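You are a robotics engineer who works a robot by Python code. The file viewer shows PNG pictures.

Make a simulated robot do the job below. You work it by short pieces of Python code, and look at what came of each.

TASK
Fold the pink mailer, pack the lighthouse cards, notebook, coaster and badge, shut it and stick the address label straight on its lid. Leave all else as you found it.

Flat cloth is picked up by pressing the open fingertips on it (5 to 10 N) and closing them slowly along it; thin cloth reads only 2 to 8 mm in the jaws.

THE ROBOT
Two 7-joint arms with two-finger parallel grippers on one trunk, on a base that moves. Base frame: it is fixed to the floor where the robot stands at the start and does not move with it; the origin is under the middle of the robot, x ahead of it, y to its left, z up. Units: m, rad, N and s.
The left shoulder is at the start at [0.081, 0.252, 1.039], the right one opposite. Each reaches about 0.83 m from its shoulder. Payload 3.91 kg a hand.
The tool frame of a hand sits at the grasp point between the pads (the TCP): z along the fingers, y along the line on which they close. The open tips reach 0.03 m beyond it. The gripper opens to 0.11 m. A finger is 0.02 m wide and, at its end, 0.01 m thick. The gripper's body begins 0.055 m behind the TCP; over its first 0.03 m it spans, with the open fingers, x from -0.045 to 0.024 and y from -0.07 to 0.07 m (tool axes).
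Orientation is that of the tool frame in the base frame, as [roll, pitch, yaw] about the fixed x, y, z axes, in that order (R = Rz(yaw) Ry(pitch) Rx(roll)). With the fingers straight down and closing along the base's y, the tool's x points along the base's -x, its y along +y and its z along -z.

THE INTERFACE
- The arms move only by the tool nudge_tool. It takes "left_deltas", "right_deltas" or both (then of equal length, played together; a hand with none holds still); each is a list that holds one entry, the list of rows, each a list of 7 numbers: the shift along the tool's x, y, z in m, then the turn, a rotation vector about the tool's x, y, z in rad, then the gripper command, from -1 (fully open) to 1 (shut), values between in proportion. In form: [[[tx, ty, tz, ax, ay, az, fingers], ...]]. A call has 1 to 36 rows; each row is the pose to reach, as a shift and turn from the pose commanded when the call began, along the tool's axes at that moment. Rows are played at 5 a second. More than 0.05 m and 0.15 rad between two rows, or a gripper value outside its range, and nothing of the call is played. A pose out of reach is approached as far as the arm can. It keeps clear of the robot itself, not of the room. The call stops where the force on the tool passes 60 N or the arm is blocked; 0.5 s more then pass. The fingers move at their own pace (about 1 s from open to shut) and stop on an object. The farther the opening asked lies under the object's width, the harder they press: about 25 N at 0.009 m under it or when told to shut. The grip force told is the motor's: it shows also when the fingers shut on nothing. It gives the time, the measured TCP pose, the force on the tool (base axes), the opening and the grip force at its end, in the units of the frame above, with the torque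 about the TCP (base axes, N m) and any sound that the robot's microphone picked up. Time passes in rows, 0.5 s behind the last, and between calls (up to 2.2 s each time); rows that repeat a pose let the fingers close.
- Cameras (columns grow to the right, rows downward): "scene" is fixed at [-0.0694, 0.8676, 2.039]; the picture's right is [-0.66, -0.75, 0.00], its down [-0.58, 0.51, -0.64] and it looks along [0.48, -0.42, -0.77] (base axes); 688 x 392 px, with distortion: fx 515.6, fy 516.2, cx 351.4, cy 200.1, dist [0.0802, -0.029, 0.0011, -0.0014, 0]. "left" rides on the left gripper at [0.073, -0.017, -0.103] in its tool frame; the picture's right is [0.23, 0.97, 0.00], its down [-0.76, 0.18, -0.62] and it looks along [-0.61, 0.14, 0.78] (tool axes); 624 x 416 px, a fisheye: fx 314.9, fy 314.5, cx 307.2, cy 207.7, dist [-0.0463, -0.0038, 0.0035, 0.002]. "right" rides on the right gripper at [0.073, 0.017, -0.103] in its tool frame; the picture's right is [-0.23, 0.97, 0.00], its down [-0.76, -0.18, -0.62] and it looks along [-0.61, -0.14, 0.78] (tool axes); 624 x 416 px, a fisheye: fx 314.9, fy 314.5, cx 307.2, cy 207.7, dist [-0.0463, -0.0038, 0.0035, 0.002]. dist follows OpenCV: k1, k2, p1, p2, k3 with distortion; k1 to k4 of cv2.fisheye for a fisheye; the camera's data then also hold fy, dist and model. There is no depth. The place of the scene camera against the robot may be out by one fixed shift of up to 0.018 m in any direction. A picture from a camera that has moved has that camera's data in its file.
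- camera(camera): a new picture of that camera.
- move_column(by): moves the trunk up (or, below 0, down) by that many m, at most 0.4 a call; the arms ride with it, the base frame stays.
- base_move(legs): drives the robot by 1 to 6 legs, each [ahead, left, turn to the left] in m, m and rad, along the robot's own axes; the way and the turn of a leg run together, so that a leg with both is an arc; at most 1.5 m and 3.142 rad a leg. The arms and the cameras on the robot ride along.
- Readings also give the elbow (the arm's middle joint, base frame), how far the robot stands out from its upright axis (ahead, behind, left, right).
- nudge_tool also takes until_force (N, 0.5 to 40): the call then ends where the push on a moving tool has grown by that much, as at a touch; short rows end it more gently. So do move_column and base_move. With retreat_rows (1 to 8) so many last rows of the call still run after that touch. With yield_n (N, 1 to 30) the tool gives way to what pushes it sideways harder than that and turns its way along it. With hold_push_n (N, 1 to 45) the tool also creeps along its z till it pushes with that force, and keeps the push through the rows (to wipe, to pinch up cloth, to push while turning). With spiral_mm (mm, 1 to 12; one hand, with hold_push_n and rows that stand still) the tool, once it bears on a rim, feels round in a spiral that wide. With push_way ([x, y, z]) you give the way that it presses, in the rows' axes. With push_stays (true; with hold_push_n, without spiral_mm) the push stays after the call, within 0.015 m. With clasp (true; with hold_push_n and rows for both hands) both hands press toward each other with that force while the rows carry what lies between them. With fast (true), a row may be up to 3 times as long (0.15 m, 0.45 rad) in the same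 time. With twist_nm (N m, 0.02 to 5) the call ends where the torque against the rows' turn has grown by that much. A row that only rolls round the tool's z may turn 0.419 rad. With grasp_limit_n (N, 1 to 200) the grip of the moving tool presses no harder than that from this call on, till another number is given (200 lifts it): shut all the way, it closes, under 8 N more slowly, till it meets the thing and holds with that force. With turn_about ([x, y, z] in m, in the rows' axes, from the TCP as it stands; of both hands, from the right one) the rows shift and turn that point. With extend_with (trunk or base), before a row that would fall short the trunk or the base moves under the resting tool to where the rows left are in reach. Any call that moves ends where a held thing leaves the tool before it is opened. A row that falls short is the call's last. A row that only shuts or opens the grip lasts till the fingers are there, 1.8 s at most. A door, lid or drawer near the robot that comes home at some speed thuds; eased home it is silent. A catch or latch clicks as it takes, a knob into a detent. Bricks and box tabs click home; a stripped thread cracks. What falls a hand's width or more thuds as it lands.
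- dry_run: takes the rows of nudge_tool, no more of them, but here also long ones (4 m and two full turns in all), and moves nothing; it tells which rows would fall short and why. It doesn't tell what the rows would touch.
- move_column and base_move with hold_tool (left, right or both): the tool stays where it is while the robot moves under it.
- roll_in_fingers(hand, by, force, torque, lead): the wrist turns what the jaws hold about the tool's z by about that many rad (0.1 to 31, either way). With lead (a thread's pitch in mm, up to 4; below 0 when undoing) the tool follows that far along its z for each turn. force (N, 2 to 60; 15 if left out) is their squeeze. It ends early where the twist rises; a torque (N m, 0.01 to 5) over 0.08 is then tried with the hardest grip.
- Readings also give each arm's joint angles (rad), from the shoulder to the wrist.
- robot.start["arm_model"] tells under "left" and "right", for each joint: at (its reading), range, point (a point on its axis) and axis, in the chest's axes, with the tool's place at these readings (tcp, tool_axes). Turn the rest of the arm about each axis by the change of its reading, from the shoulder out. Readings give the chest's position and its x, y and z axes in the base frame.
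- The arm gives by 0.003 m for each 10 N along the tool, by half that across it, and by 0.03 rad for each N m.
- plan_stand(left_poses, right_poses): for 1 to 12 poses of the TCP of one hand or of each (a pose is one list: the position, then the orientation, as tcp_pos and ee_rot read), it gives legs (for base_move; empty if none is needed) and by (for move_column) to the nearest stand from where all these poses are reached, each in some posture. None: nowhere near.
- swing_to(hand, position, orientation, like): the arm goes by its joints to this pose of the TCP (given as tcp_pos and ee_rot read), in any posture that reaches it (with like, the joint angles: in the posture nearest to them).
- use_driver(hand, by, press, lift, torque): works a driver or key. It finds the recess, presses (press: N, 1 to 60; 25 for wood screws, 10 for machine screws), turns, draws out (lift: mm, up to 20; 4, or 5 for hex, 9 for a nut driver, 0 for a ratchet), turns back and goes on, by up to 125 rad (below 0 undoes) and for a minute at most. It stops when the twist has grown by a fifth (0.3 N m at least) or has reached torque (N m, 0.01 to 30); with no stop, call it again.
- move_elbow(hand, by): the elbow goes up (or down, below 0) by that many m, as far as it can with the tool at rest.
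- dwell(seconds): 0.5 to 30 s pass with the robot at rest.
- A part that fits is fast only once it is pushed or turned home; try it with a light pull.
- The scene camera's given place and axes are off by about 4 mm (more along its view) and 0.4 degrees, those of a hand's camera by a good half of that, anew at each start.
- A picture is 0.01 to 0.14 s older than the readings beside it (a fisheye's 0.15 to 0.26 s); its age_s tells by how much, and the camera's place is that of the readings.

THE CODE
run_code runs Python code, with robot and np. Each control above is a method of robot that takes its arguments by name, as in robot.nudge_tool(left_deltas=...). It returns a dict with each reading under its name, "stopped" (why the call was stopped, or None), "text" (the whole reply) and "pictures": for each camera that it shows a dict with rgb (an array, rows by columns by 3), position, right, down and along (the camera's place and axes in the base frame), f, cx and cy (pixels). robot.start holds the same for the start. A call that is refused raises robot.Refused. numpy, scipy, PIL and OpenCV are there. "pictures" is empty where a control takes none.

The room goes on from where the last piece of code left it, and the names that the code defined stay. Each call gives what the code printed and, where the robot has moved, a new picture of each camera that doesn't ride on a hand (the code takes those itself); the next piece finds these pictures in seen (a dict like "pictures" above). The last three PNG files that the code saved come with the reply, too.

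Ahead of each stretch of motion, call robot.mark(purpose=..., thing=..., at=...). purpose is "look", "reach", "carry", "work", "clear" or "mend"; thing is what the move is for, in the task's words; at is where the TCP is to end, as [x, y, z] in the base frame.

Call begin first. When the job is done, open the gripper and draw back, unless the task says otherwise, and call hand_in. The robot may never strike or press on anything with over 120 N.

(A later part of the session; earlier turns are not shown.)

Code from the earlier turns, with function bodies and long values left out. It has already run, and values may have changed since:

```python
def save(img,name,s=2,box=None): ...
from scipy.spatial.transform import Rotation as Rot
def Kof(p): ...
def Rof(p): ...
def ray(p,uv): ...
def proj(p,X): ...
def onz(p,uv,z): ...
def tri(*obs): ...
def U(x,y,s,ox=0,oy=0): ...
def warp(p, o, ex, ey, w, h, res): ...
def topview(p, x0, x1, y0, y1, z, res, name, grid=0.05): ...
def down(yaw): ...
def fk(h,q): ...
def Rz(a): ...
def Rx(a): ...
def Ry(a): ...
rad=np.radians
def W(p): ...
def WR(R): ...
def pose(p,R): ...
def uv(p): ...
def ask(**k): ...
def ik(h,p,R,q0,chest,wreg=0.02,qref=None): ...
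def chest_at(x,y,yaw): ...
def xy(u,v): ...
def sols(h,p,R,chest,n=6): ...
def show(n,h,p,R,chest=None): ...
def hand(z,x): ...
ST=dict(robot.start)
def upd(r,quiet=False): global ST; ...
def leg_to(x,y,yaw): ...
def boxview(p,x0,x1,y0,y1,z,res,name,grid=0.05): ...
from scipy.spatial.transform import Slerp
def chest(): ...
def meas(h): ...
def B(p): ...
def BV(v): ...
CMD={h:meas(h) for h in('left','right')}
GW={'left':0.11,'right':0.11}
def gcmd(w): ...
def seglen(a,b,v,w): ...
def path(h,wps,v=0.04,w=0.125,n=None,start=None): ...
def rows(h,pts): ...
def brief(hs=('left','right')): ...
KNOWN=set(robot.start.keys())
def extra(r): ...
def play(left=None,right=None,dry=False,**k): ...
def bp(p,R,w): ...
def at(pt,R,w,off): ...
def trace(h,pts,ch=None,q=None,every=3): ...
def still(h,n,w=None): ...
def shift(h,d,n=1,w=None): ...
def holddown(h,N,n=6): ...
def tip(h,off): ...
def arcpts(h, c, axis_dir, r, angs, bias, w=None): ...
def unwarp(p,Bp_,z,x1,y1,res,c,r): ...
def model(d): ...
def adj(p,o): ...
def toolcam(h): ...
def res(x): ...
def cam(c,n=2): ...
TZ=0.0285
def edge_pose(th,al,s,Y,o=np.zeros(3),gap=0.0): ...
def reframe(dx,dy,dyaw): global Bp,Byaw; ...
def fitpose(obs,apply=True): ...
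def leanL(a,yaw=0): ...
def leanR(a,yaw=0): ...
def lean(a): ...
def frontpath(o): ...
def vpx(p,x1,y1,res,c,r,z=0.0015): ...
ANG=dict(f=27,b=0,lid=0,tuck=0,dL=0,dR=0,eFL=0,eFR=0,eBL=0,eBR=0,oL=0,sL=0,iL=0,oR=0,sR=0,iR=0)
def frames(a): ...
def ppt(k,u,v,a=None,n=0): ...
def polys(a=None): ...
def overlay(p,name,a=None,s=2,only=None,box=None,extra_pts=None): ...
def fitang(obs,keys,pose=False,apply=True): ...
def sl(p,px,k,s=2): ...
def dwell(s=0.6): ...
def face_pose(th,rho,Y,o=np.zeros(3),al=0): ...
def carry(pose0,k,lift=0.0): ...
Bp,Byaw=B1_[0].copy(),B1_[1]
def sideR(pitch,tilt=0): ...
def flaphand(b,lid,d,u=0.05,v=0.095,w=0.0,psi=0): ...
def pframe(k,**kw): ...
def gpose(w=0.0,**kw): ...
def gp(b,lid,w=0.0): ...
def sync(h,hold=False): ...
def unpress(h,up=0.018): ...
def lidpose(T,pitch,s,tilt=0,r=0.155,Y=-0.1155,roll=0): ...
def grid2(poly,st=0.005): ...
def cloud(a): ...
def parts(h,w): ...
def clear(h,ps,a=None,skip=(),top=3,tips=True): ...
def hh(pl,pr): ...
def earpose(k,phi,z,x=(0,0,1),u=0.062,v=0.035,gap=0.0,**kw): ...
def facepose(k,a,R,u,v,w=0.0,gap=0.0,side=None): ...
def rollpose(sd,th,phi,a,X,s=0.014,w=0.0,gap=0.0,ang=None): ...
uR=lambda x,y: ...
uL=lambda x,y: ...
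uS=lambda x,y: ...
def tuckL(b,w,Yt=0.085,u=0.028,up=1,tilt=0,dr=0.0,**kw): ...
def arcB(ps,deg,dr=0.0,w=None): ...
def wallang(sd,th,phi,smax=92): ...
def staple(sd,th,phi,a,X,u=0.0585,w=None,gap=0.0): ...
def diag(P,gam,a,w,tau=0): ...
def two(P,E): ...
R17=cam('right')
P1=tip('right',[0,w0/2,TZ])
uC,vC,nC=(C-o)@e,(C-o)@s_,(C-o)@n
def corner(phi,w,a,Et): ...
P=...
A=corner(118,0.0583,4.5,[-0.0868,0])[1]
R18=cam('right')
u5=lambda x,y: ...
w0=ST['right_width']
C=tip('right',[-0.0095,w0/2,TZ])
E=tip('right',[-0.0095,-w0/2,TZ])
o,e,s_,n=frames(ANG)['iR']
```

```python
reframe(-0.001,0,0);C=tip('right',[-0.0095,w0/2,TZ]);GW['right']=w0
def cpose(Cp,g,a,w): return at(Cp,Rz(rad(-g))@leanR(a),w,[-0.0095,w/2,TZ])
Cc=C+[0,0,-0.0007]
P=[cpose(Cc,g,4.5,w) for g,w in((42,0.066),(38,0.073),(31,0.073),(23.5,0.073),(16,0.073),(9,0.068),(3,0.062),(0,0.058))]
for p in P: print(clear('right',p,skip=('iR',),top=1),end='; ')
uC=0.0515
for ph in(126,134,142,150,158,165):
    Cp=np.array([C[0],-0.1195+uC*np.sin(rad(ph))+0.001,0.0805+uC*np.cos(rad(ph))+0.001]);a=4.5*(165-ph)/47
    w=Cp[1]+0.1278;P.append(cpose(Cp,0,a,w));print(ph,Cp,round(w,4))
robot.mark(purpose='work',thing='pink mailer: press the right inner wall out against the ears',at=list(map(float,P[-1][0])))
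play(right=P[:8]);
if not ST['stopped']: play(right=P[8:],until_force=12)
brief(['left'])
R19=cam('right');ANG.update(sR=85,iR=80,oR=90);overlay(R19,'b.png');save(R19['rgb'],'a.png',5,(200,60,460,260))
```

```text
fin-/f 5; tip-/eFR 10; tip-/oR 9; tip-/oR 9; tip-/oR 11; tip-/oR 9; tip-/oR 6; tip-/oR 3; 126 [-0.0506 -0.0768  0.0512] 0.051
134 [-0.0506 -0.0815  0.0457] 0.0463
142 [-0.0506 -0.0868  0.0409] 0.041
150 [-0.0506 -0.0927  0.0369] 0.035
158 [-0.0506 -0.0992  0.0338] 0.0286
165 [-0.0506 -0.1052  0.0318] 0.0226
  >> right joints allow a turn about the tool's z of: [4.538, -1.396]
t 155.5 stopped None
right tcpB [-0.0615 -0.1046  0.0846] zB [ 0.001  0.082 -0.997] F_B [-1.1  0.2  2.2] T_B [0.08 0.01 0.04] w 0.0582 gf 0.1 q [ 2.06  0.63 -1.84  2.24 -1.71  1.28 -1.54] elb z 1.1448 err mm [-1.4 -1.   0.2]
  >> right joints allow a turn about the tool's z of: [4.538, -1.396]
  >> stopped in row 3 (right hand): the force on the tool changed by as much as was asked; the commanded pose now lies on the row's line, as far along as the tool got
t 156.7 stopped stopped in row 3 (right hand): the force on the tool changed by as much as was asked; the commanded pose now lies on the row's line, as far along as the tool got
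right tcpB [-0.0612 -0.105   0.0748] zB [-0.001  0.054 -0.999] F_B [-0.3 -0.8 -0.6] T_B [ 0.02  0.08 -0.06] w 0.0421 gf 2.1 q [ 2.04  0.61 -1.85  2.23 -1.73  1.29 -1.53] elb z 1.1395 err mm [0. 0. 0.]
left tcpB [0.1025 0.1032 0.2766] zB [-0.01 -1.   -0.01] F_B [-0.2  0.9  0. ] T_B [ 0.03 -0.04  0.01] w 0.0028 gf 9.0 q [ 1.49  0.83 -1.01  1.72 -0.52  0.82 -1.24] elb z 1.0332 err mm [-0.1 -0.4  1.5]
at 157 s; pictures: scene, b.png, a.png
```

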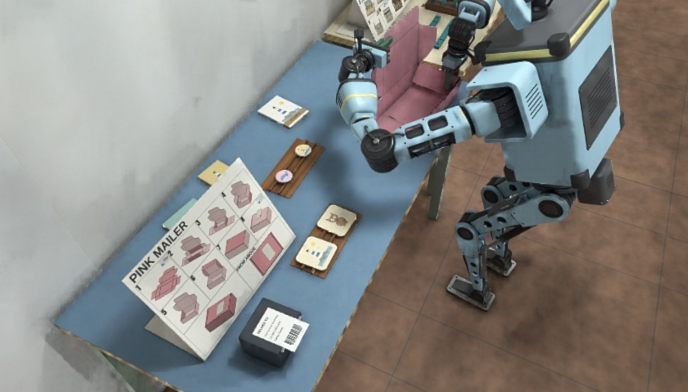

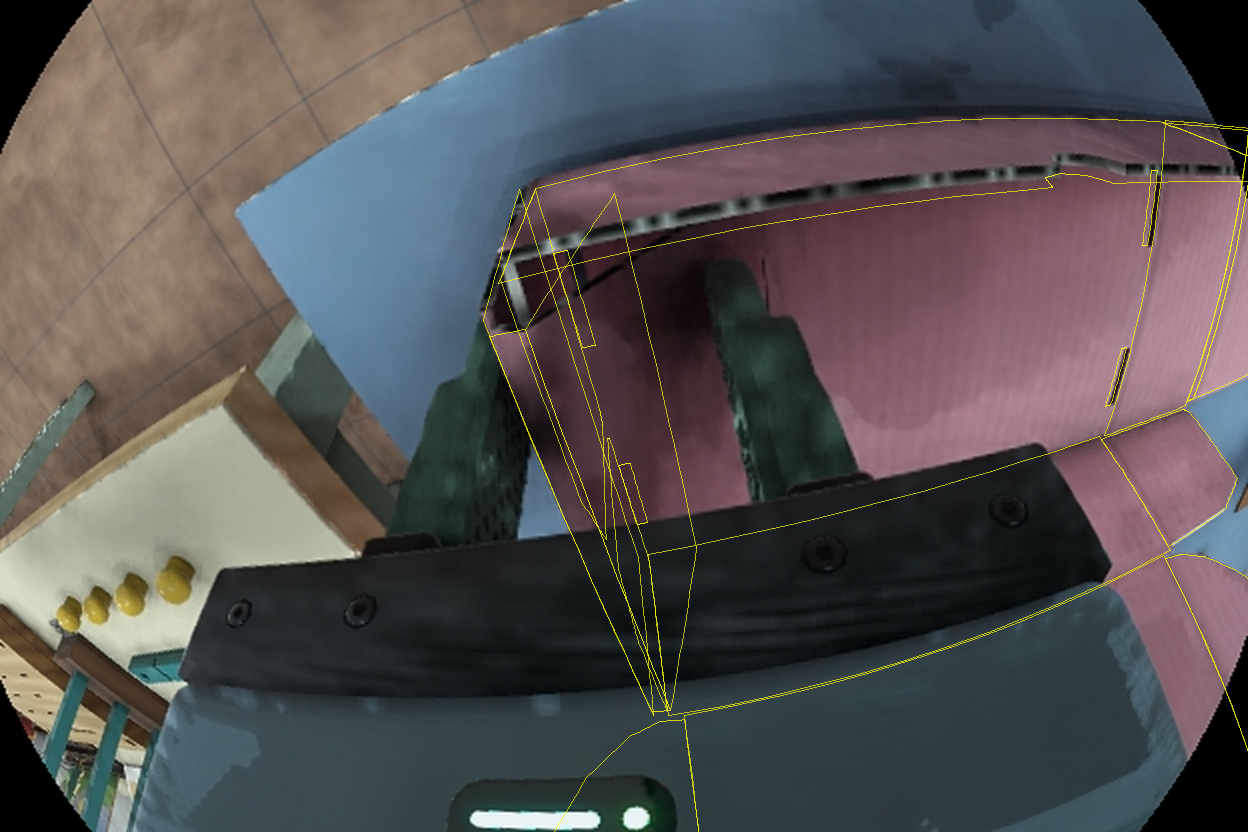

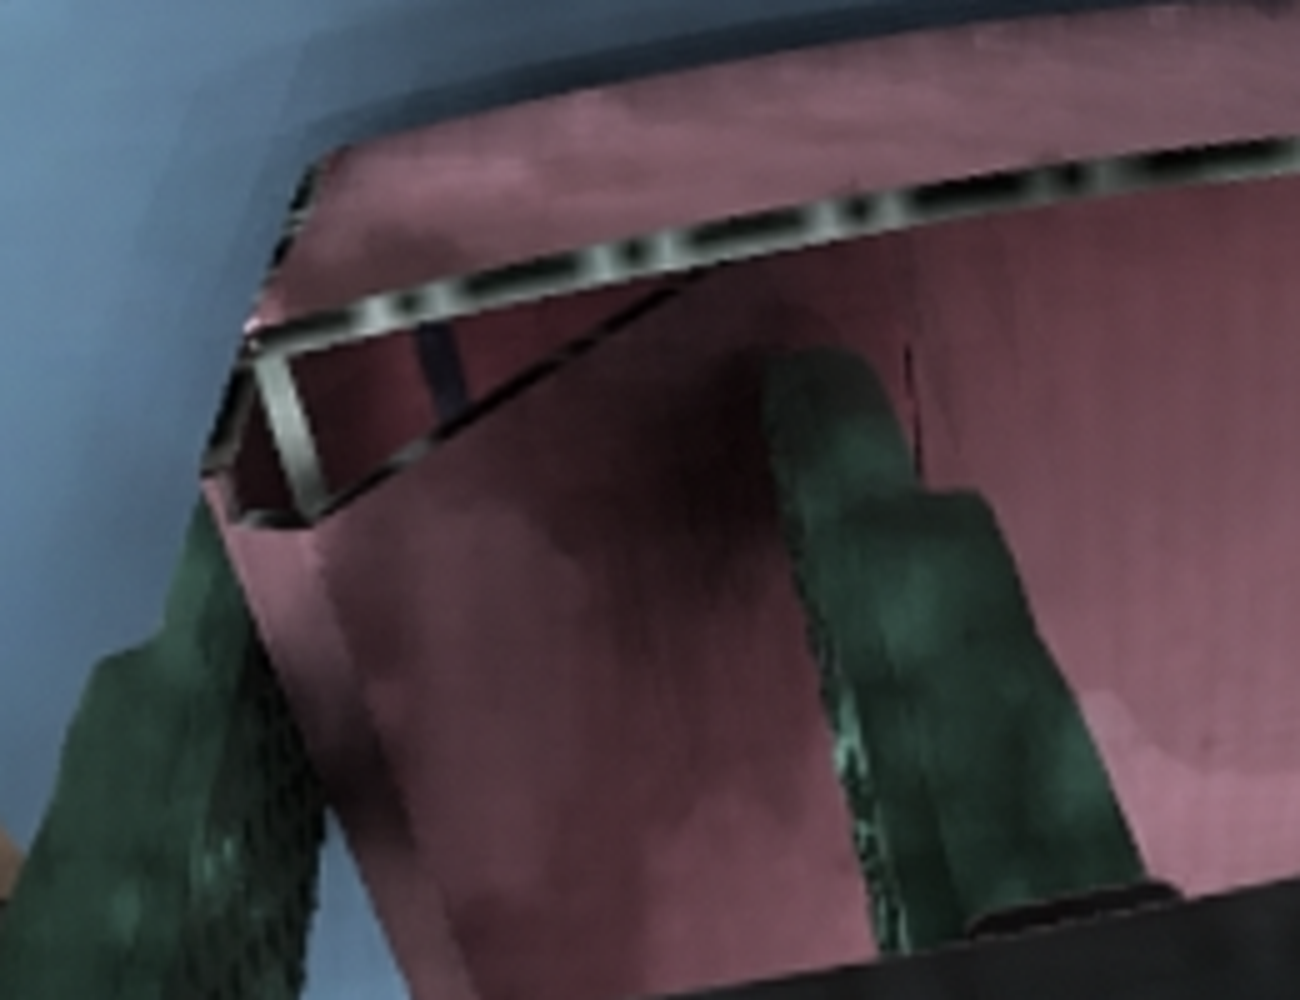

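```python
ANG.update(sR=70,iR=65,f=82)
fitang([(R19,u5(252,340),'f',0.077,-0.1215),(R19,U(1056,170,2),'f',0.077,-0.0105),(R19,u5(322,160),'oR',0,-0.084),(R19,u5(210,474),'oR',0.0777,-0.084),(R19,u5(315,520),'iR',0,-0.0805),(R19,u5(908,343),'iR',0.0735,-0.059),sl(R19,(1155,210),'FL'),sl(R19,(1119,377),'BL')],['f','oR','sR','iR'],pose=True)
sync('right');w0=ST['right_width'];C=tip('right',[0,w0/2,TZ]);E=tip('right',[0,-w0/2,TZ]);print(C,E)
o,e,s_,n=frames(ANG)['iR'];print('u,v,n',(C-o)@e,(C-o)@s_,(C-o)@n,o,'ear top',ppt('eFR',0.056,0.0715))
overlay(R19,'b.png',s=5,box=(200,60,460,260));S19=cam('scene');overlay(S19,'c.png',s=7,box=(335,0,490,130))
```

```text
pose mm,deg [-0.69  1.35 -0.41] {'f': np.float64(82.8), 'oR': np.float64(89.2), 'sR': np.float64(69.5), 'iR': np.float64(64.8)} res px [ 0.7  0.3  1.7 -0.6 -2.  -0.3  0.9  1.1 -0.7 -0.5 -0.   0.  -1.3 -0.5 -0.8  0.3]
[-0.06   -0.0842  0.0475] [-0.0596 -0.1263  0.0452]
u,v,n 0.049925394022406845 -0.06003782062430797 -0.0007595111392174476 [ 0.     -0.1209  0.0814] ear top [-0.0366 -0.1215  0.0792]
at 157 s; pictures: b.png, c.png
```

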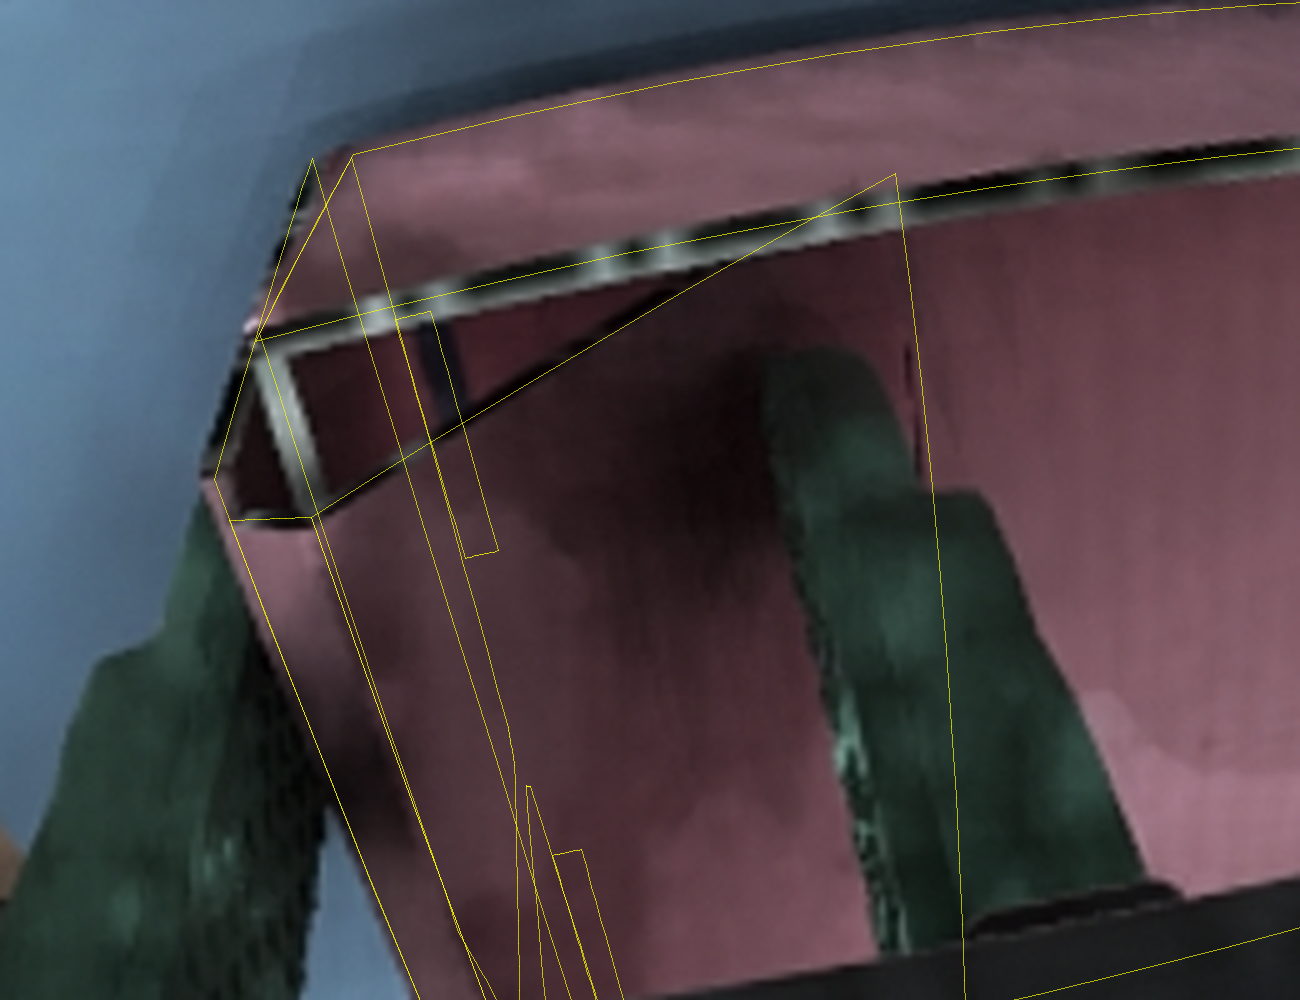

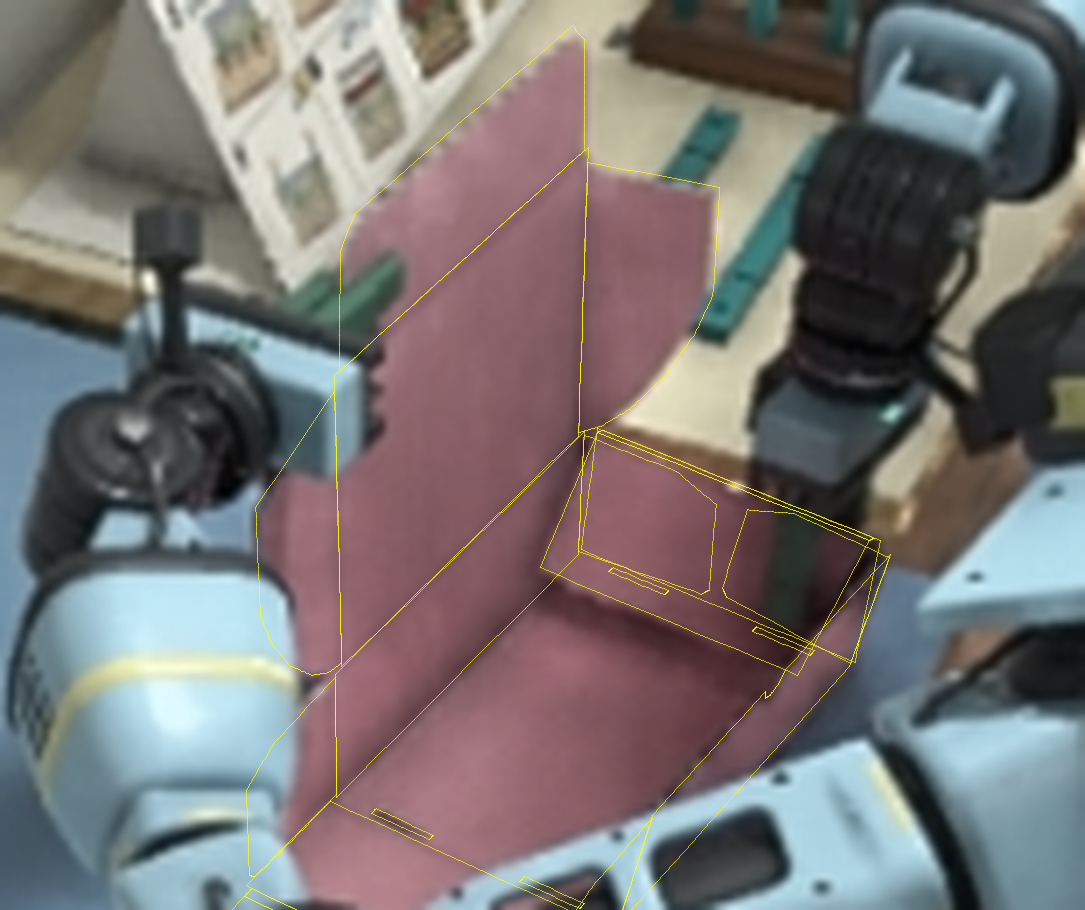

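```python
GW['right']=w0;sync('left')
P=[]
for w,z,a in((0.0385,0.0425,2.5),(0.0335,0.038,2),(0.0272,0.0347,1.4),(0.0214,0.0325,0.8),(0.0152,0.031,0.3),(0.0095,0.030,0)):
    P.append(at([-0.060,-0.1272,z-w*np.sin(rad(a))],leanR(a),w,[0,-w/2,TZ]))
P.append(P[-1])
PLs=[arcB((CMD['left'][0],CMD['left'][1],0.0),2.3*t,dr=-0.0008*t) for t in (0.2,0.5,0.8,1)]
robot.mark(purpose='work',thing='pink mailer: press the right inner wall out against the ears',at=list(map(float,P[-1][0])))
play(left=PLs,right=P,until_force=24)
R20=cam('right');ANG.update(sR=85,iR=95,oR=90,b=88.5);overlay(R20,'b.png');save(R20['rgb'],'a.png',5,(200,60,460,260));S20=cam('scene');save(S20['rgb'],'c.png',7,(335,0,490,130))
```

```text
>> left joints allow a turn about the tool's z of: [2.094, -5.236]
  >> right joints allow a turn about the tool's z of: [4.712, -1.396]
t 158.7 stopped None
left tcpB [0.0928 0.1018 0.2753] zB [-0.002 -1.    -0.009] F_B [-0.6  0.   2.6] T_B [ 0.07 -0.01  0.06] w 0.0028 gf 8.4 q [ 1.47  0.85 -1.    1.77 -0.53  0.8  -1.26] elb z 1.0307 err mm [ 1.4 -0.8 -1.1]
right tcpB [-0.0582 -0.1213  0.0617] zB [ 0.001  0.009 -1.   ] F_B [-1.3  2.1  4.7] T_B [0.06 0.04 0.  ] w 0.0105 gf 4.2 q [ 2.03  0.62 -1.89  2.22 -1.77  1.31 -1.53] elb z 1.1336 err mm [1.8 1.2 3.2]
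at 159 s; pictures: scene, b.png, a.png, c.png
```

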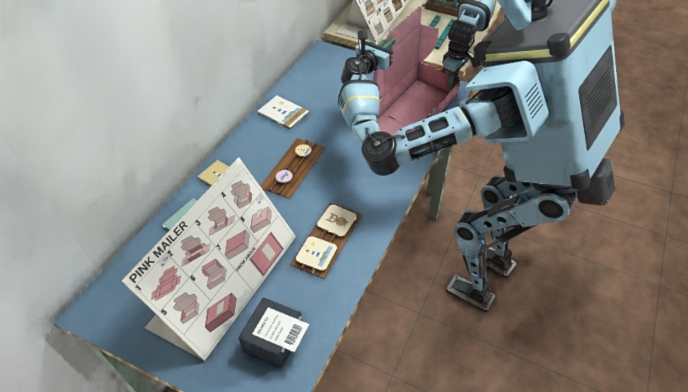

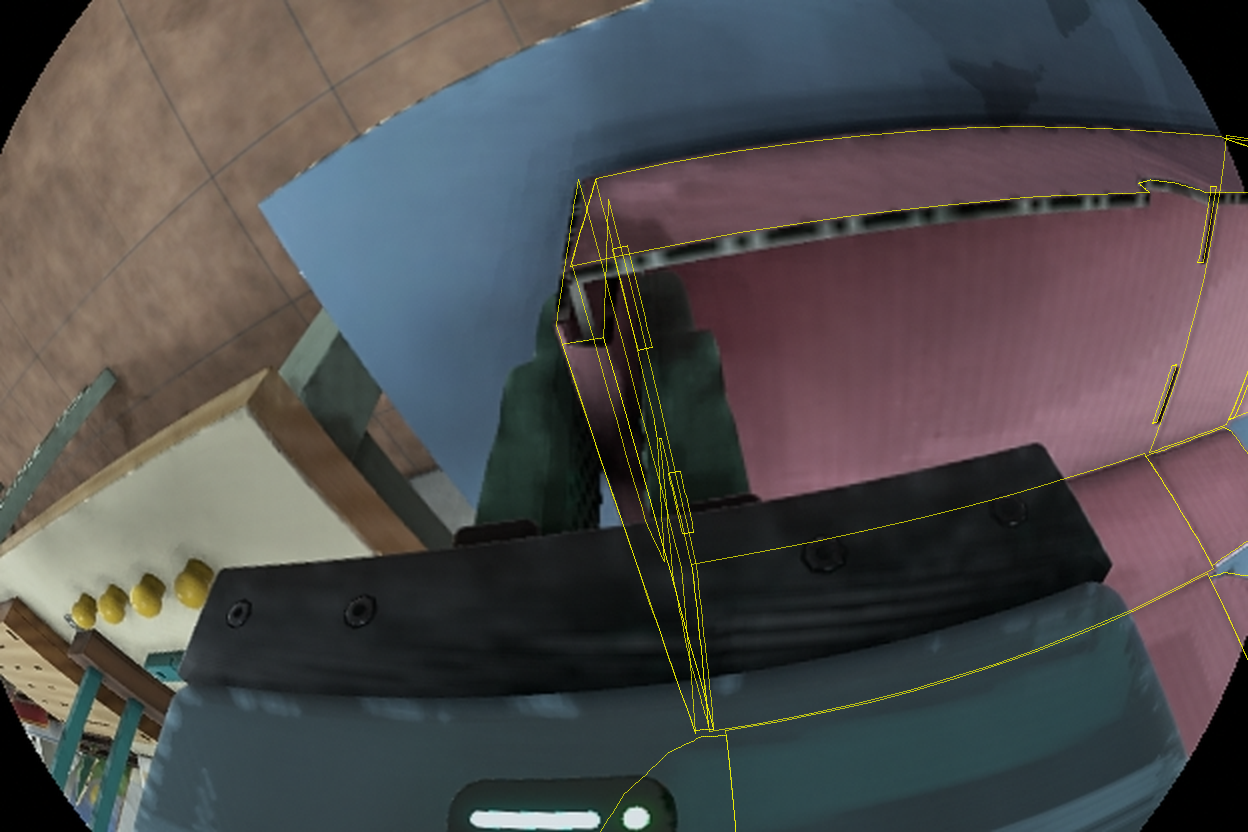

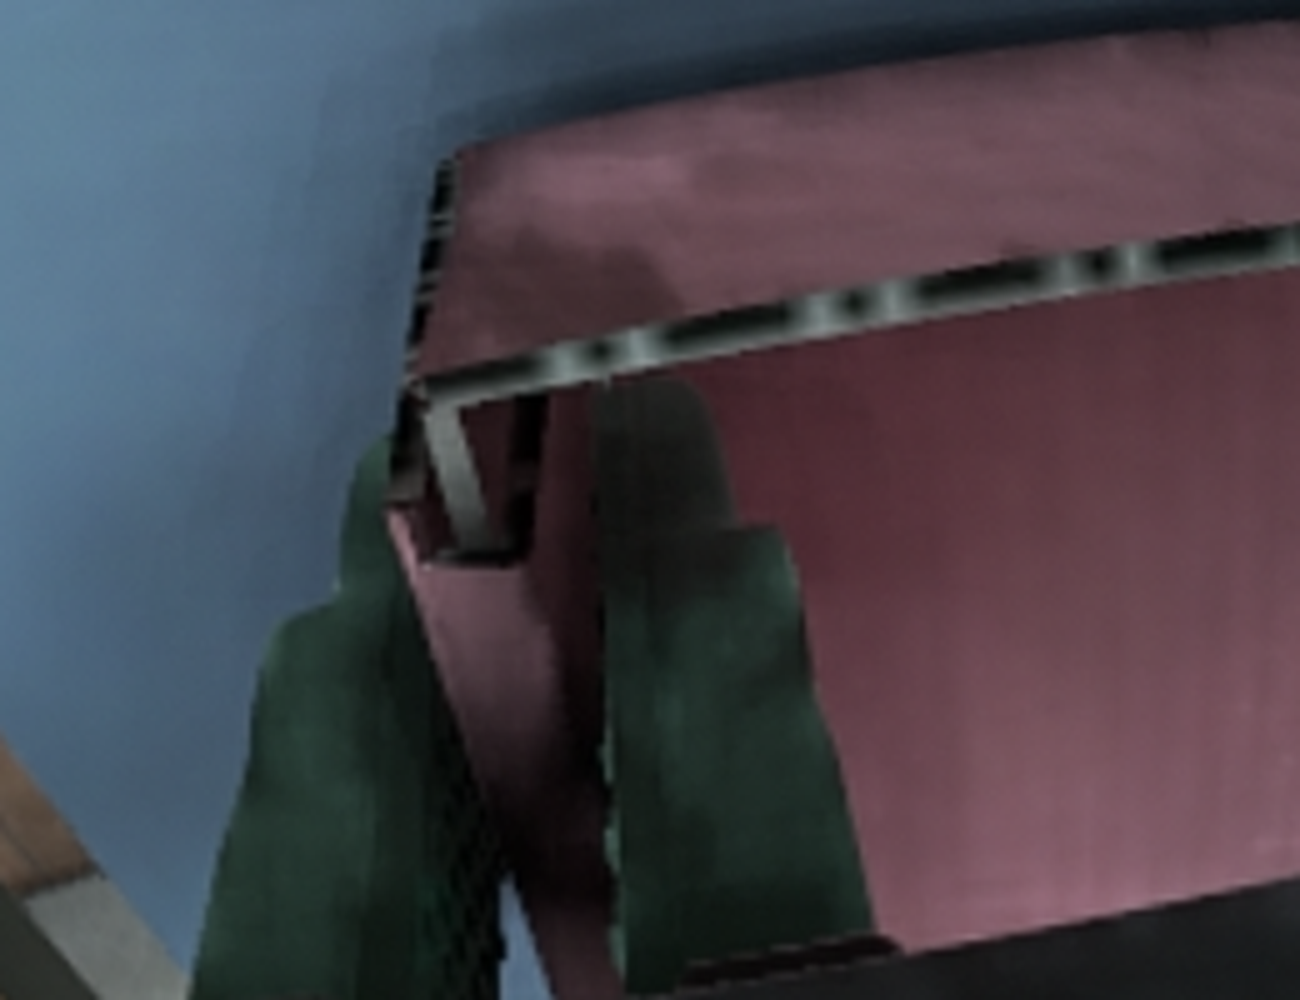

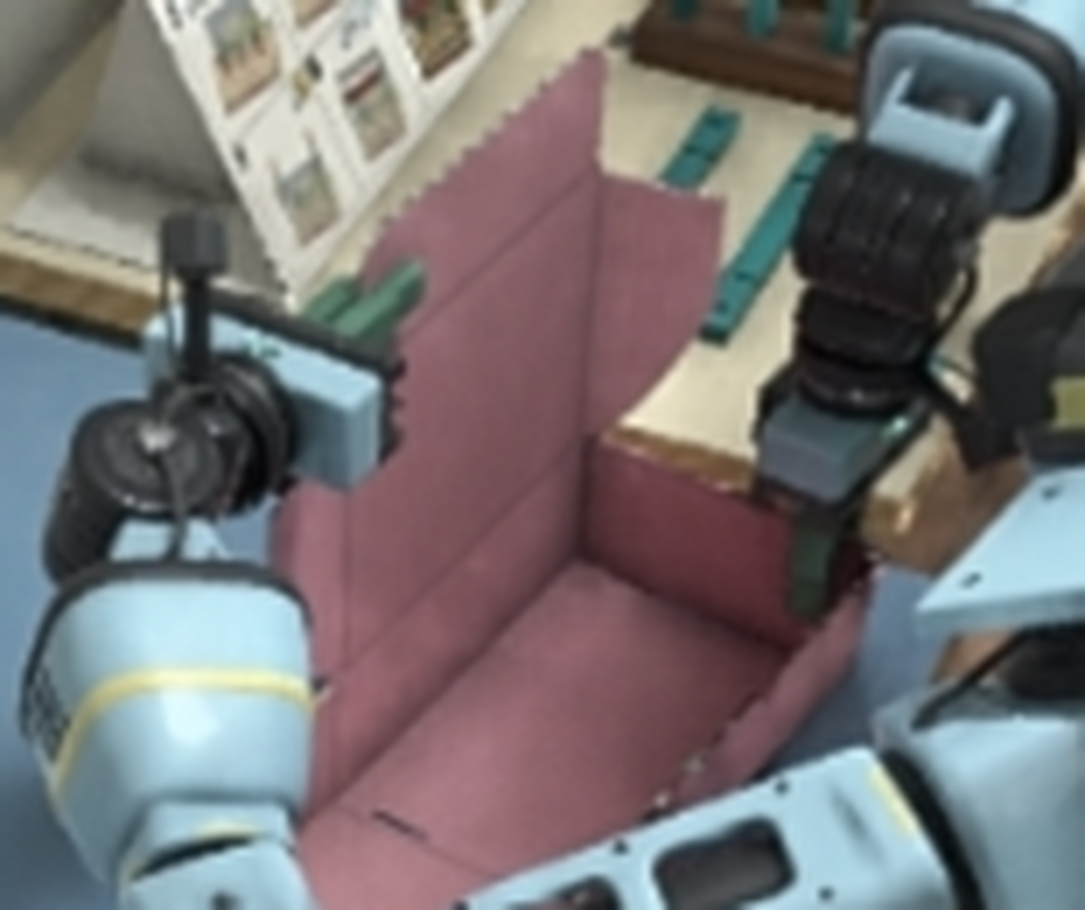

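```python
ANG.update(sR=75,iR=103,f=84,b=84,lid=0,tuck=0)
PR=(*meas('right'),0.0105)
def press(X,a,yaw,Z=0.083,Y=-0.1222): return at([X,Y,Z],leanL(a,yaw),0.0,[0,0.0085,TZ-0.001])
for X in(0.02,0.03,0.04):
    for a in(50,58,65):
        for yaw in(0,-8):
            p=press(X,a,yaw);print(X,a,yaw,hh(p,PR),clear('left',p,tips=False,top=2))
print(leanL(50))
```

```text
0.02 50 0 hands cam/body -1 fin+/sR 17 fin+/iR 17
0.02 50 -8 hands body/wrist 6 wrist/lid 2 wrist/tuck 6
0.02 58 0 hands body/wrist 6 fin+/sR 17 fin+/iR 17
0.02 58 -8 hands body/wrist 13 wrist/lid -3 wrist/dL -2
0.02 65 0 hands body/body 7 fin+/sR 16 fin+/iR 16
0.02 65 -8 hands body/body 14 wrist/dL -8 wrist/lid -7
0.03 50 0 hands cam/body -1 body/lid 16 fin+/sR 17
0.03 50 -8 hands cam/body 7 wrist/lid -7 wrist/tuck -4
0.03 58 0 hands cam/body 8 wrist/lid 15 body/b 15
0.03 58 -8 hands cam/body 15 wrist/lid -12 wrist/tuck -4
0.03 65 0 hands body/body 17 wrist/lid 13 body/b 14
0.03 65 -8 hands body/body 24 wrist/lid -16 wrist/dL -13
0.04 50 0 hands cam/body -1 body/lid 6 wrist/lid 7
0.04 50 -8 hands cam/body 7 wrist/lid -15 wrist/tuck -12
0.04 58 0 hands cam/body 8 body/b 5 wrist/lid 5
0.04 58 -8 hands cam/body 16 wrist/lid -20 wrist/tuck -13
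0.04 65 0 hands cam/body 19 wrist/lid 3 body/b 4
0.04 65 -8 hands cam/body 28 wrist/lid -24 wrist/dL -14
[[-1.      0.      0.    ]
 [ 0.      0.6428 -0.766 ]
 [ 0.     -0.766  -0.6428]]
at 159 s; pictures: none, as the robot has not moved
```

```python
sync('left');p0,R0=CMD['left']
g=press(0.03,63,0,Z=0.093,Y=-0.1215);Rm=Slerp([0,1],Rot.from_matrix([R0,g[1]]))
o1=(p0,R0,0.025);a1=(p0+Rz(Byaw)@[0,0.05,0.004],R0,0.03)
m1=(W([0.035,0.135,0.265]),Rm(0.25).as_matrix(),0.015);m2=(W([0.005,0.04,0.20]),Rm(0.7).as_matrix(),0.0);m3=(W([0.025,-0.06,0.135]),g[1],0.0)
P=[o1]+path('left',[a1,m1,m2,m3,g],start=o1,w=0.13);print(len(P))
for p in P[1::2]: print(clear('left',p,top=1),hh(p,PR),end='; ')
trace('left',P);play(left=P,dry=True)
```

```text
17
tip-/tuck 7 hands tip+/wrist 205; tip-/tuck 30 hands tip+/body 197; body/dL 34 hands tip+/body 172; body/dL 29 hands tip+/body 141; body/tuck 12 hands tip+/body 102; body/tuck 28 hands tip-/body 59; wrist/tuck 29 hands tip-/body 20; wrist/lid 20 hands body/wrist 22;    0 [ 1.47  0.85 -1.    1.77 -0.54  0.8  -1.26] err 0.0000 elbowB [-0.14  0.49  0.23]
   3 [ 1.4   0.98 -0.91  1.85 -0.52  0.91 -1.44] err 0.0000 elbowB [-0.17  0.52  0.24]
   6 [ 1.38  0.97 -0.92  1.97 -0.7   0.88 -1.65] err 0.0000 elbowB [-0.17  0.52  0.23]
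   9 [ 1.4   0.87 -1.    2.02 -0.96  0.82 -1.82] err 0.0000 elbowB [-0.15  0.49  0.22]
   12 [ 1.44  0.74 -1.14  2.04 -1.29  0.74 -1.92] err 0.0000 elbowB [-0.12  0.46  0.2 ]
   15 [ 1.48  0.5  -1.28  1.87 -1.61  0.67 -2.04] err 0.0000 elbowB [-0.09  0.39  0.19]
   16 [ 1.47  0.4  -1.31  1.78 -1.66  0.65 -2.03] err 0.0000 elbowB [-0.08  0.36  0.18]
17 rows: every row is in reach
at 159 s; pictures: scene
```

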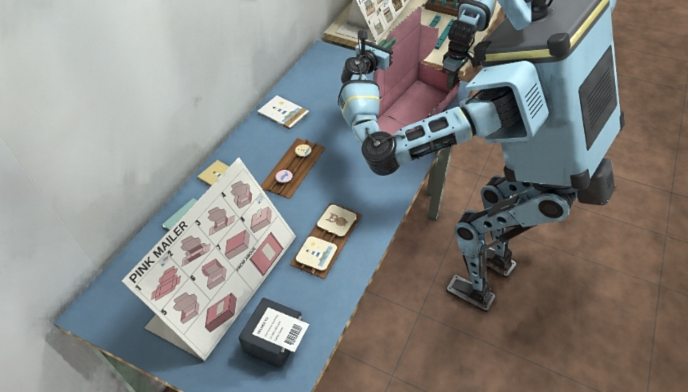

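```python
robot.mark(purpose='reach',thing='pink mailer: top of the right wall',at=list(map(float,g[0])))
play(left=P,grasp_limit_n=200);brief(['right'])
L21=cam('left');R21=cam('right');print(tip('left',[0,0.0085,TZ-0.001]));overlay(L21,'a.png');save(R21['rgb'],'b.png',2)
```

```text
>> left joints allow a turn about the tool's z of: [0.873, -5.411]
t 162.9 stopped None
left tcpB [ 0.0293 -0.0999  0.1149] zB [ 0.004 -0.892 -0.451] F_B [-0.5  0.  -0.4] T_B [-0.01 -0.02  0.02] w 0.0 gf 19.1 q [ 1.46  0.39 -1.3   1.78 -1.67  0.65 -2.03] elb z 0.9792 err mm [-0.7  1.   1.8]
right tcpB [-0.0593 -0.1226  0.0598] zB [-0.     0.001 -1.   ] F_B [-0.1 -1.   0.2] T_B [ 0.02 -0.03  0.07] w 0.01 gf 1.7 q [ 2.03  0.62 -1.89  2.22 -1.77  1.32 -1.53] elb z 1.1338 err mm [ 0.7 -0.2  1.3]
[ 0.0294 -0.1206  0.0949]
at 163 s; pictures: scene, a.png, b.png
```

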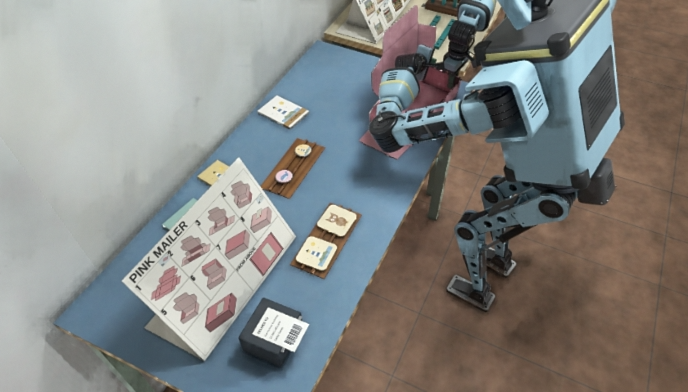

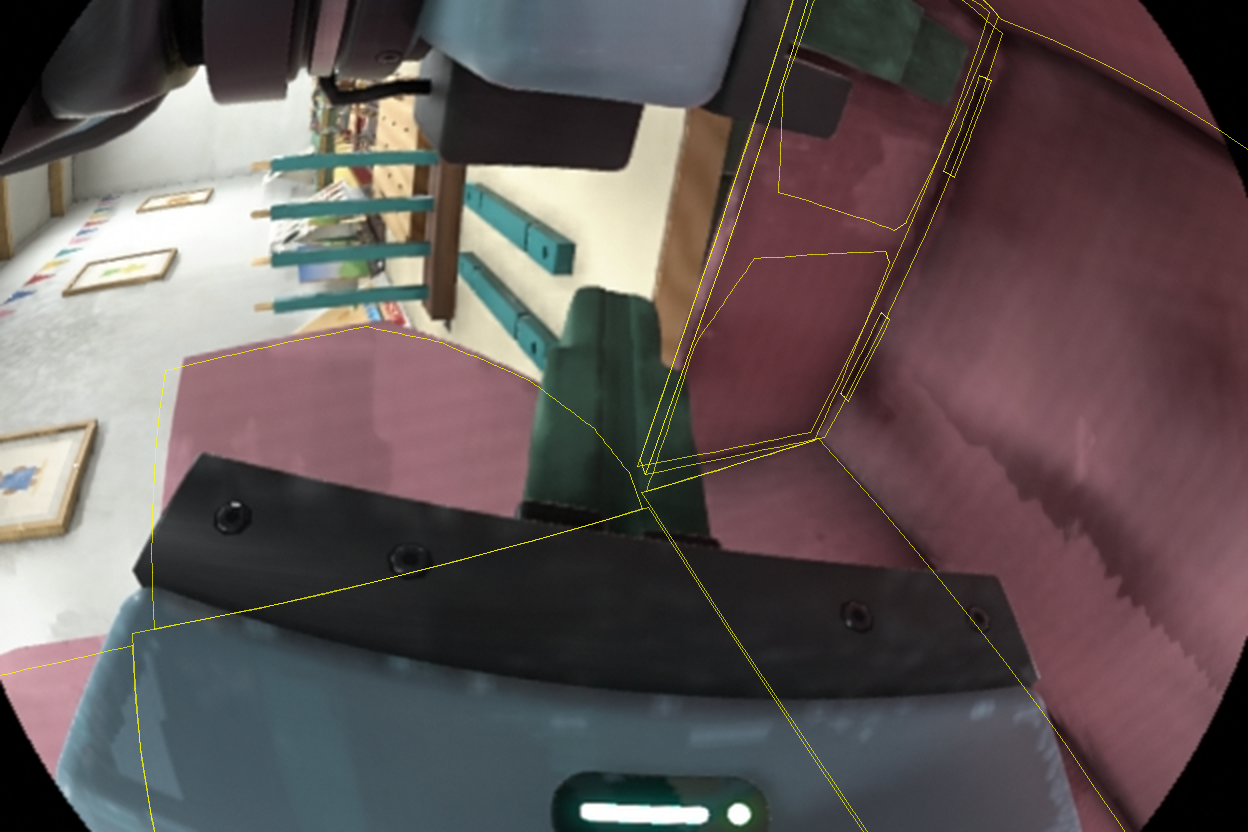

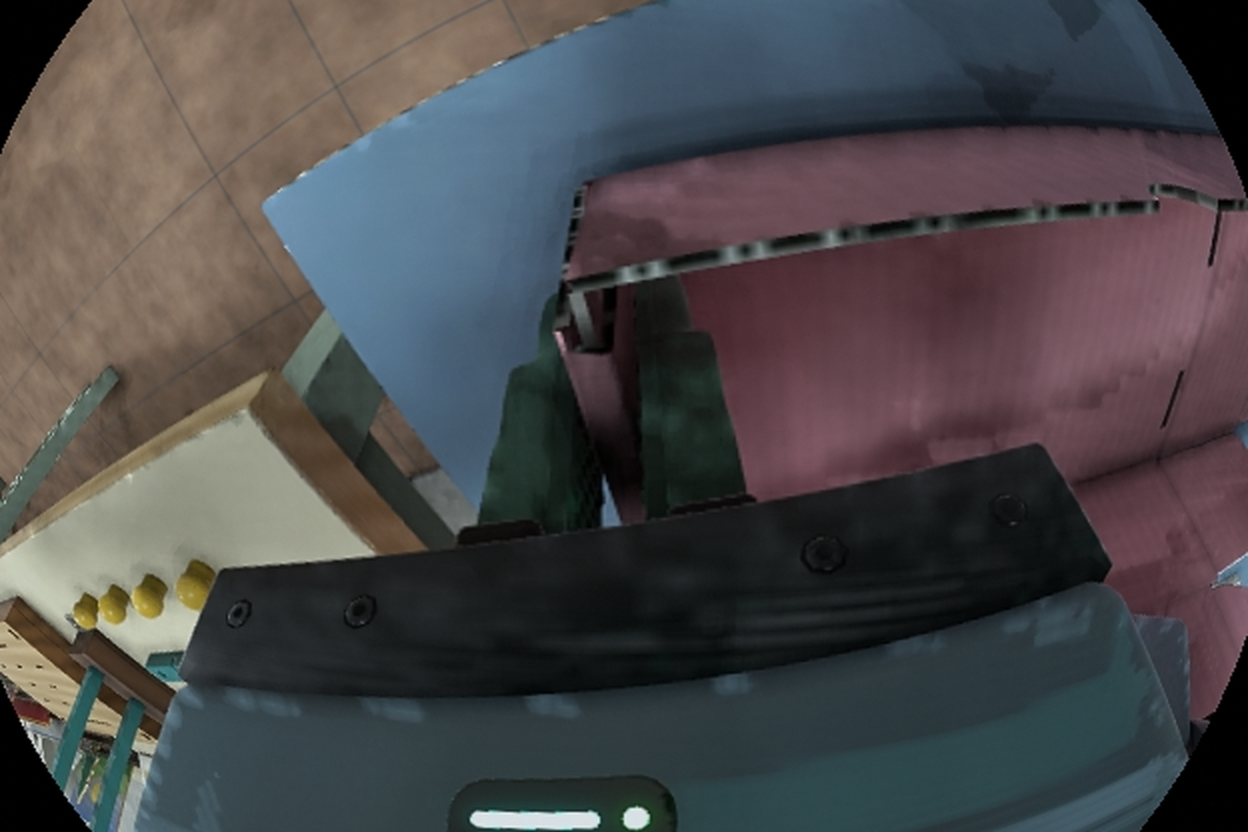

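```python
sync('left')
P=[press(0.03,63,0,Z=z,Y=-0.1222) for z in(0.088,0.084,0.082,0.080,0.078,0.076,0.074,0.072)]
robot.mark(purpose='work',thing='pink mailer: press the right wall top down',at=list(map(float,P[3][0])))
r=play(left=P,until_force=22);brief(['right']);print(tip('left',[0,0.0085,TZ-0.001]))
R22=cam('right');save(R22['rgb'],'a.png',5,(200,60,460,260));L22=cam('left');save(L22['rgb'],'b.png',4,(270,0,560,260))
```

```text
>> left joints allow a turn about the tool's z of: [0.873, -5.411]
t 164.9 stopped None
left tcpB [ 0.0308 -0.1005  0.099 ] zB [-0.002 -0.899 -0.438] F_B [-3.5  2.6 17.9] T_B [-0.35  0.07 -0.06] w 0.0 gf 19.3 q [ 1.42  0.39 -1.3   1.74 -1.63  0.63 -2.12] elb z 0.9695 err mm [0.8 1.  6.9]
right tcpB [-0.0595 -0.1224  0.0598] zB [ 0.004  0.003 -1.   ] F_B [ 3.1 -0.8  1.3] T_B [-0.03 -0.04  0.04] w 0.0101 gf 1.7 q [ 2.03  0.62 -1.89  2.22 -1.77  1.31 -1.53] elb z 1.1338 err mm [0.5 0.  1.3]
[ 0.0308 -0.1215  0.0793]
at 165 s; pictures: scene, a.png, b.png
```

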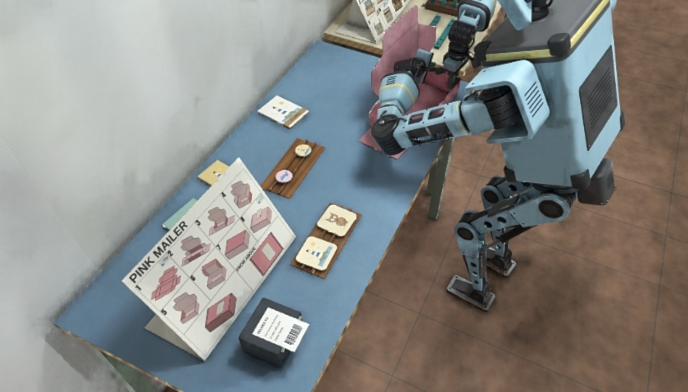

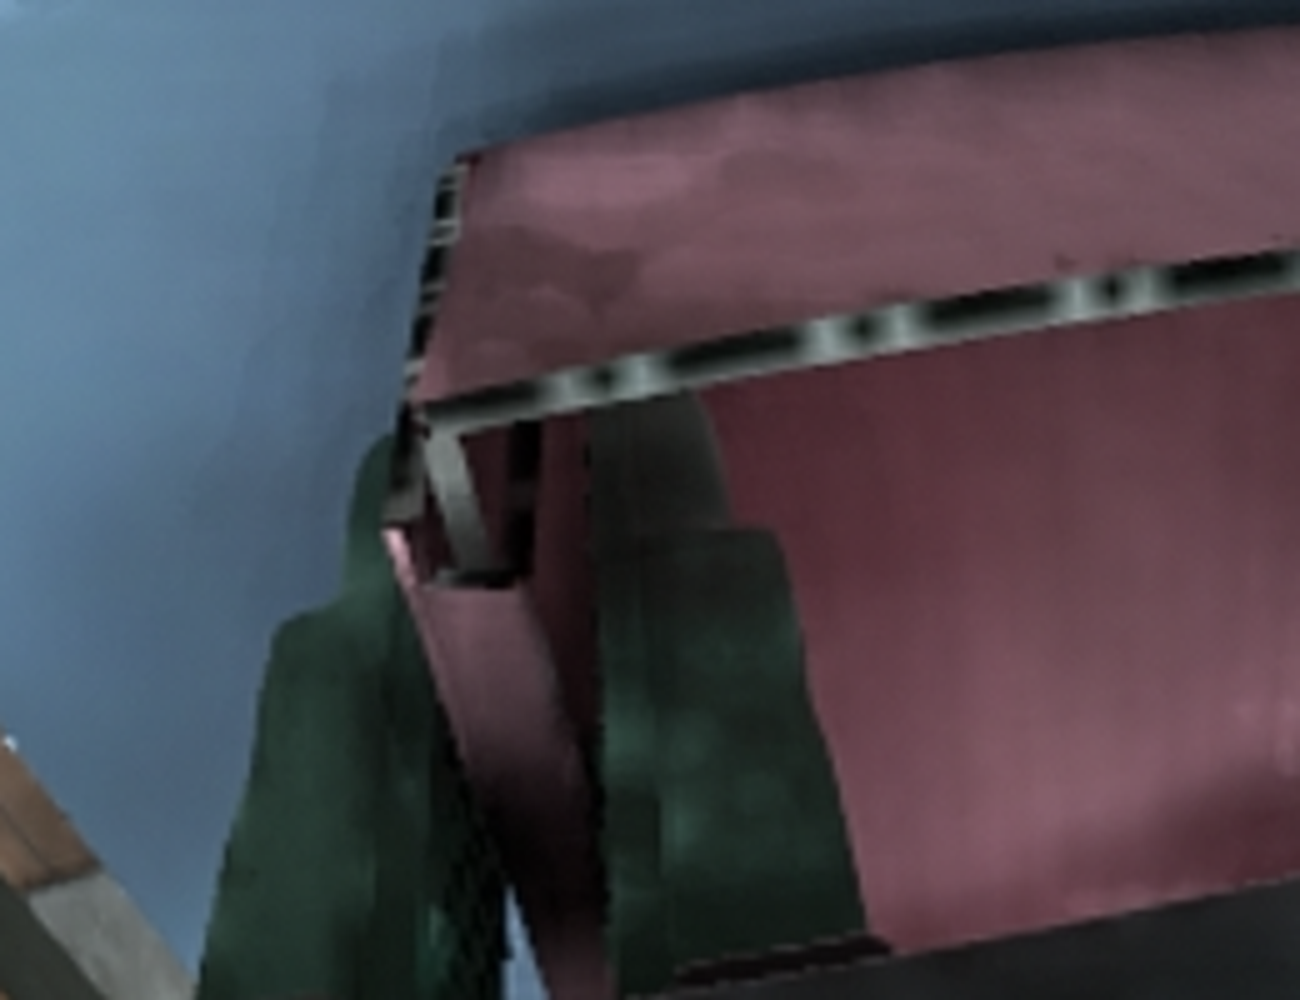

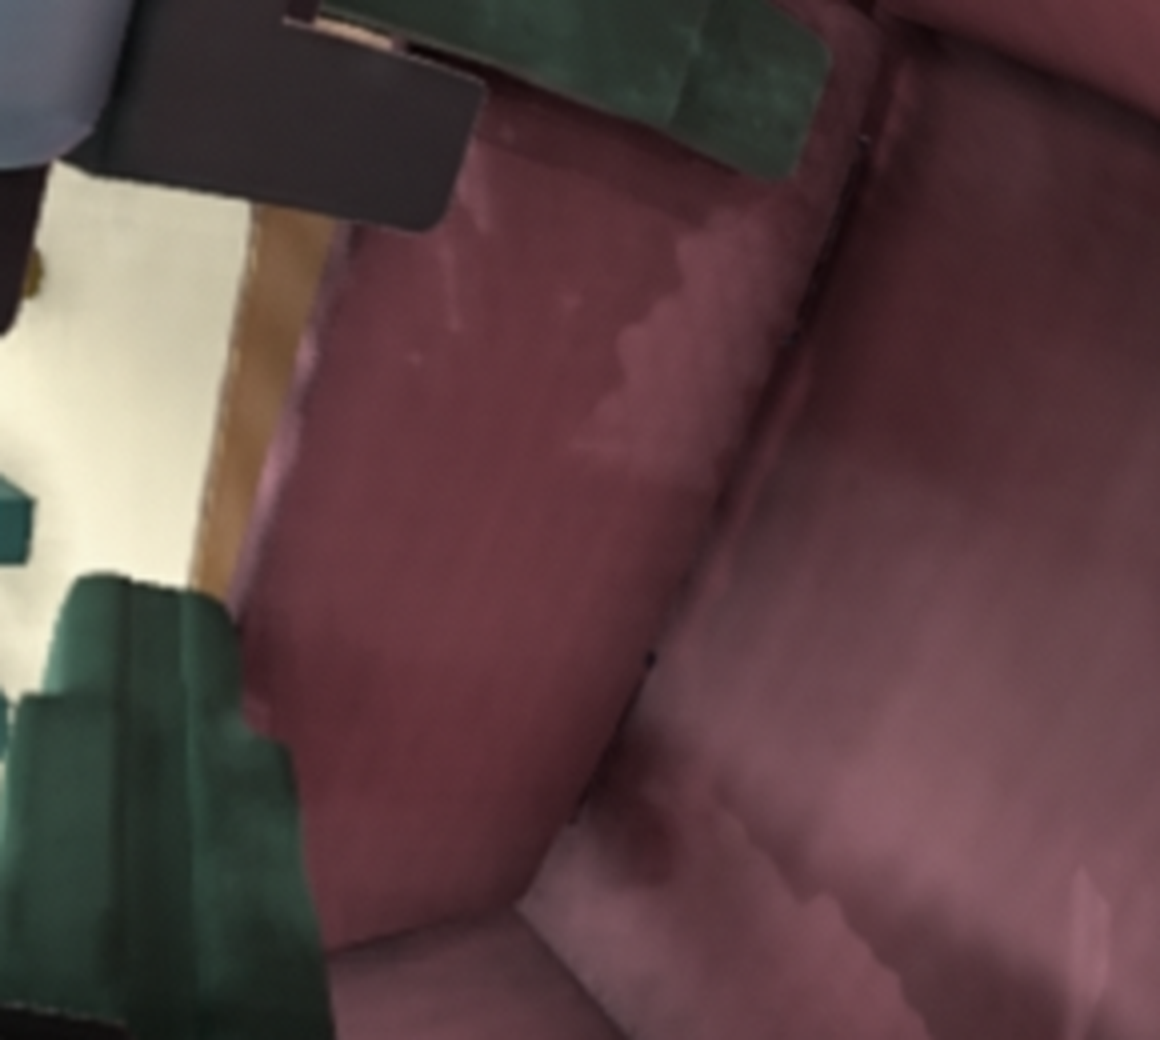

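```python
print([k for k in r.keys()]);print(KNOWN)
p,R=CMD['right']
robot.mark(purpose='work',thing='pink mailer: press the right inner wall out until its tabs click',at=list(map(float,p)))
r=play(right=[(p,R,0.0045)]*3);brief(['left']);print(tip('left',[0,0.0085,TZ-0.001]))
R23=cam('right');save(R23['rgb'],'a.png',5,(200,60,460,260));L23=cam('left');save(L23['rgb'],'b.png',4,(270,0,560,260))
```

```text
['stopped', 'text', 'time_s', 'left_tcp_pos', 'left_ee_rot', 'left_contact_force', 'left_wrist_torque', 'left_width', 'left_gripper_force', 'left_joint angles', 'left_elbow', 'right_tcp_pos', 'right_ee_rot', 'right_contact_force', 'right_wrist_torque', 'right_width', 'right_gripper_force', 'right_joint angles', 'right_elbow', "left joints allow a turn about the tool's z of", 'trunk travel left (down, up)', 'robot x, y, heading', 'stands out', 'chest position', 'chest axes', 'pictures']
{'stopped', 'right_contact_force', 'chest axes', 'chest position', 'pictures', 'right_width', 'right_tcp_pos', 'left_tcp_pos', 'left_wrist_torque', 'right_ee_rot', 'left_ee_rot', 'left_contact_force', 'robot x, y, heading', 'left_width', 'time_s', 'stands out', 'right_wrist_torque', 'right_joint angles', 'right_elbow', 'left_elbow', 'text', 'right_gripper_force', 'arm_model', 'left_gripper_force', 'left_joint angles', 'trunk travel left (down, up)'}
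  >> left_mean force: [-3.46, 0.92, 17.35]
  >> right_mean force: [2.67, -0.55, 0.26]
  >> right joints allow a turn about the tool's z of: [4.712, -1.396]
t 165.9 stopped None
right tcpB [-0.0596 -0.1227  0.0598] zB [ 0.007 -0.001 -1.   ] F_B [ 2.9 -1.2 -1.2] T_B [-0.05  0.01  0.  ] w 0.009 gf 12.7 q [ 2.03  0.62 -1.89  2.22 -1.78  1.32 -1.53] elb z 1.1331 err mm [ 0.4 -0.2  1.3]
left tcpB [ 0.0308 -0.1004  0.0989] zB [-0.003 -0.9   -0.436] F_B [-3.5  1.6 18.1] T_B [-0.34  0.09 -0.07] w 0.0 gf 19.2 q [ 1.42  0.39 -1.3   1.74 -1.63  0.63 -2.12] elb z 0.968 err mm [0.8 1.1 6.8]
[ 0.0307 -0.1215  0.0793]
at 166 s; pictures: scene, a.png, b.png
```

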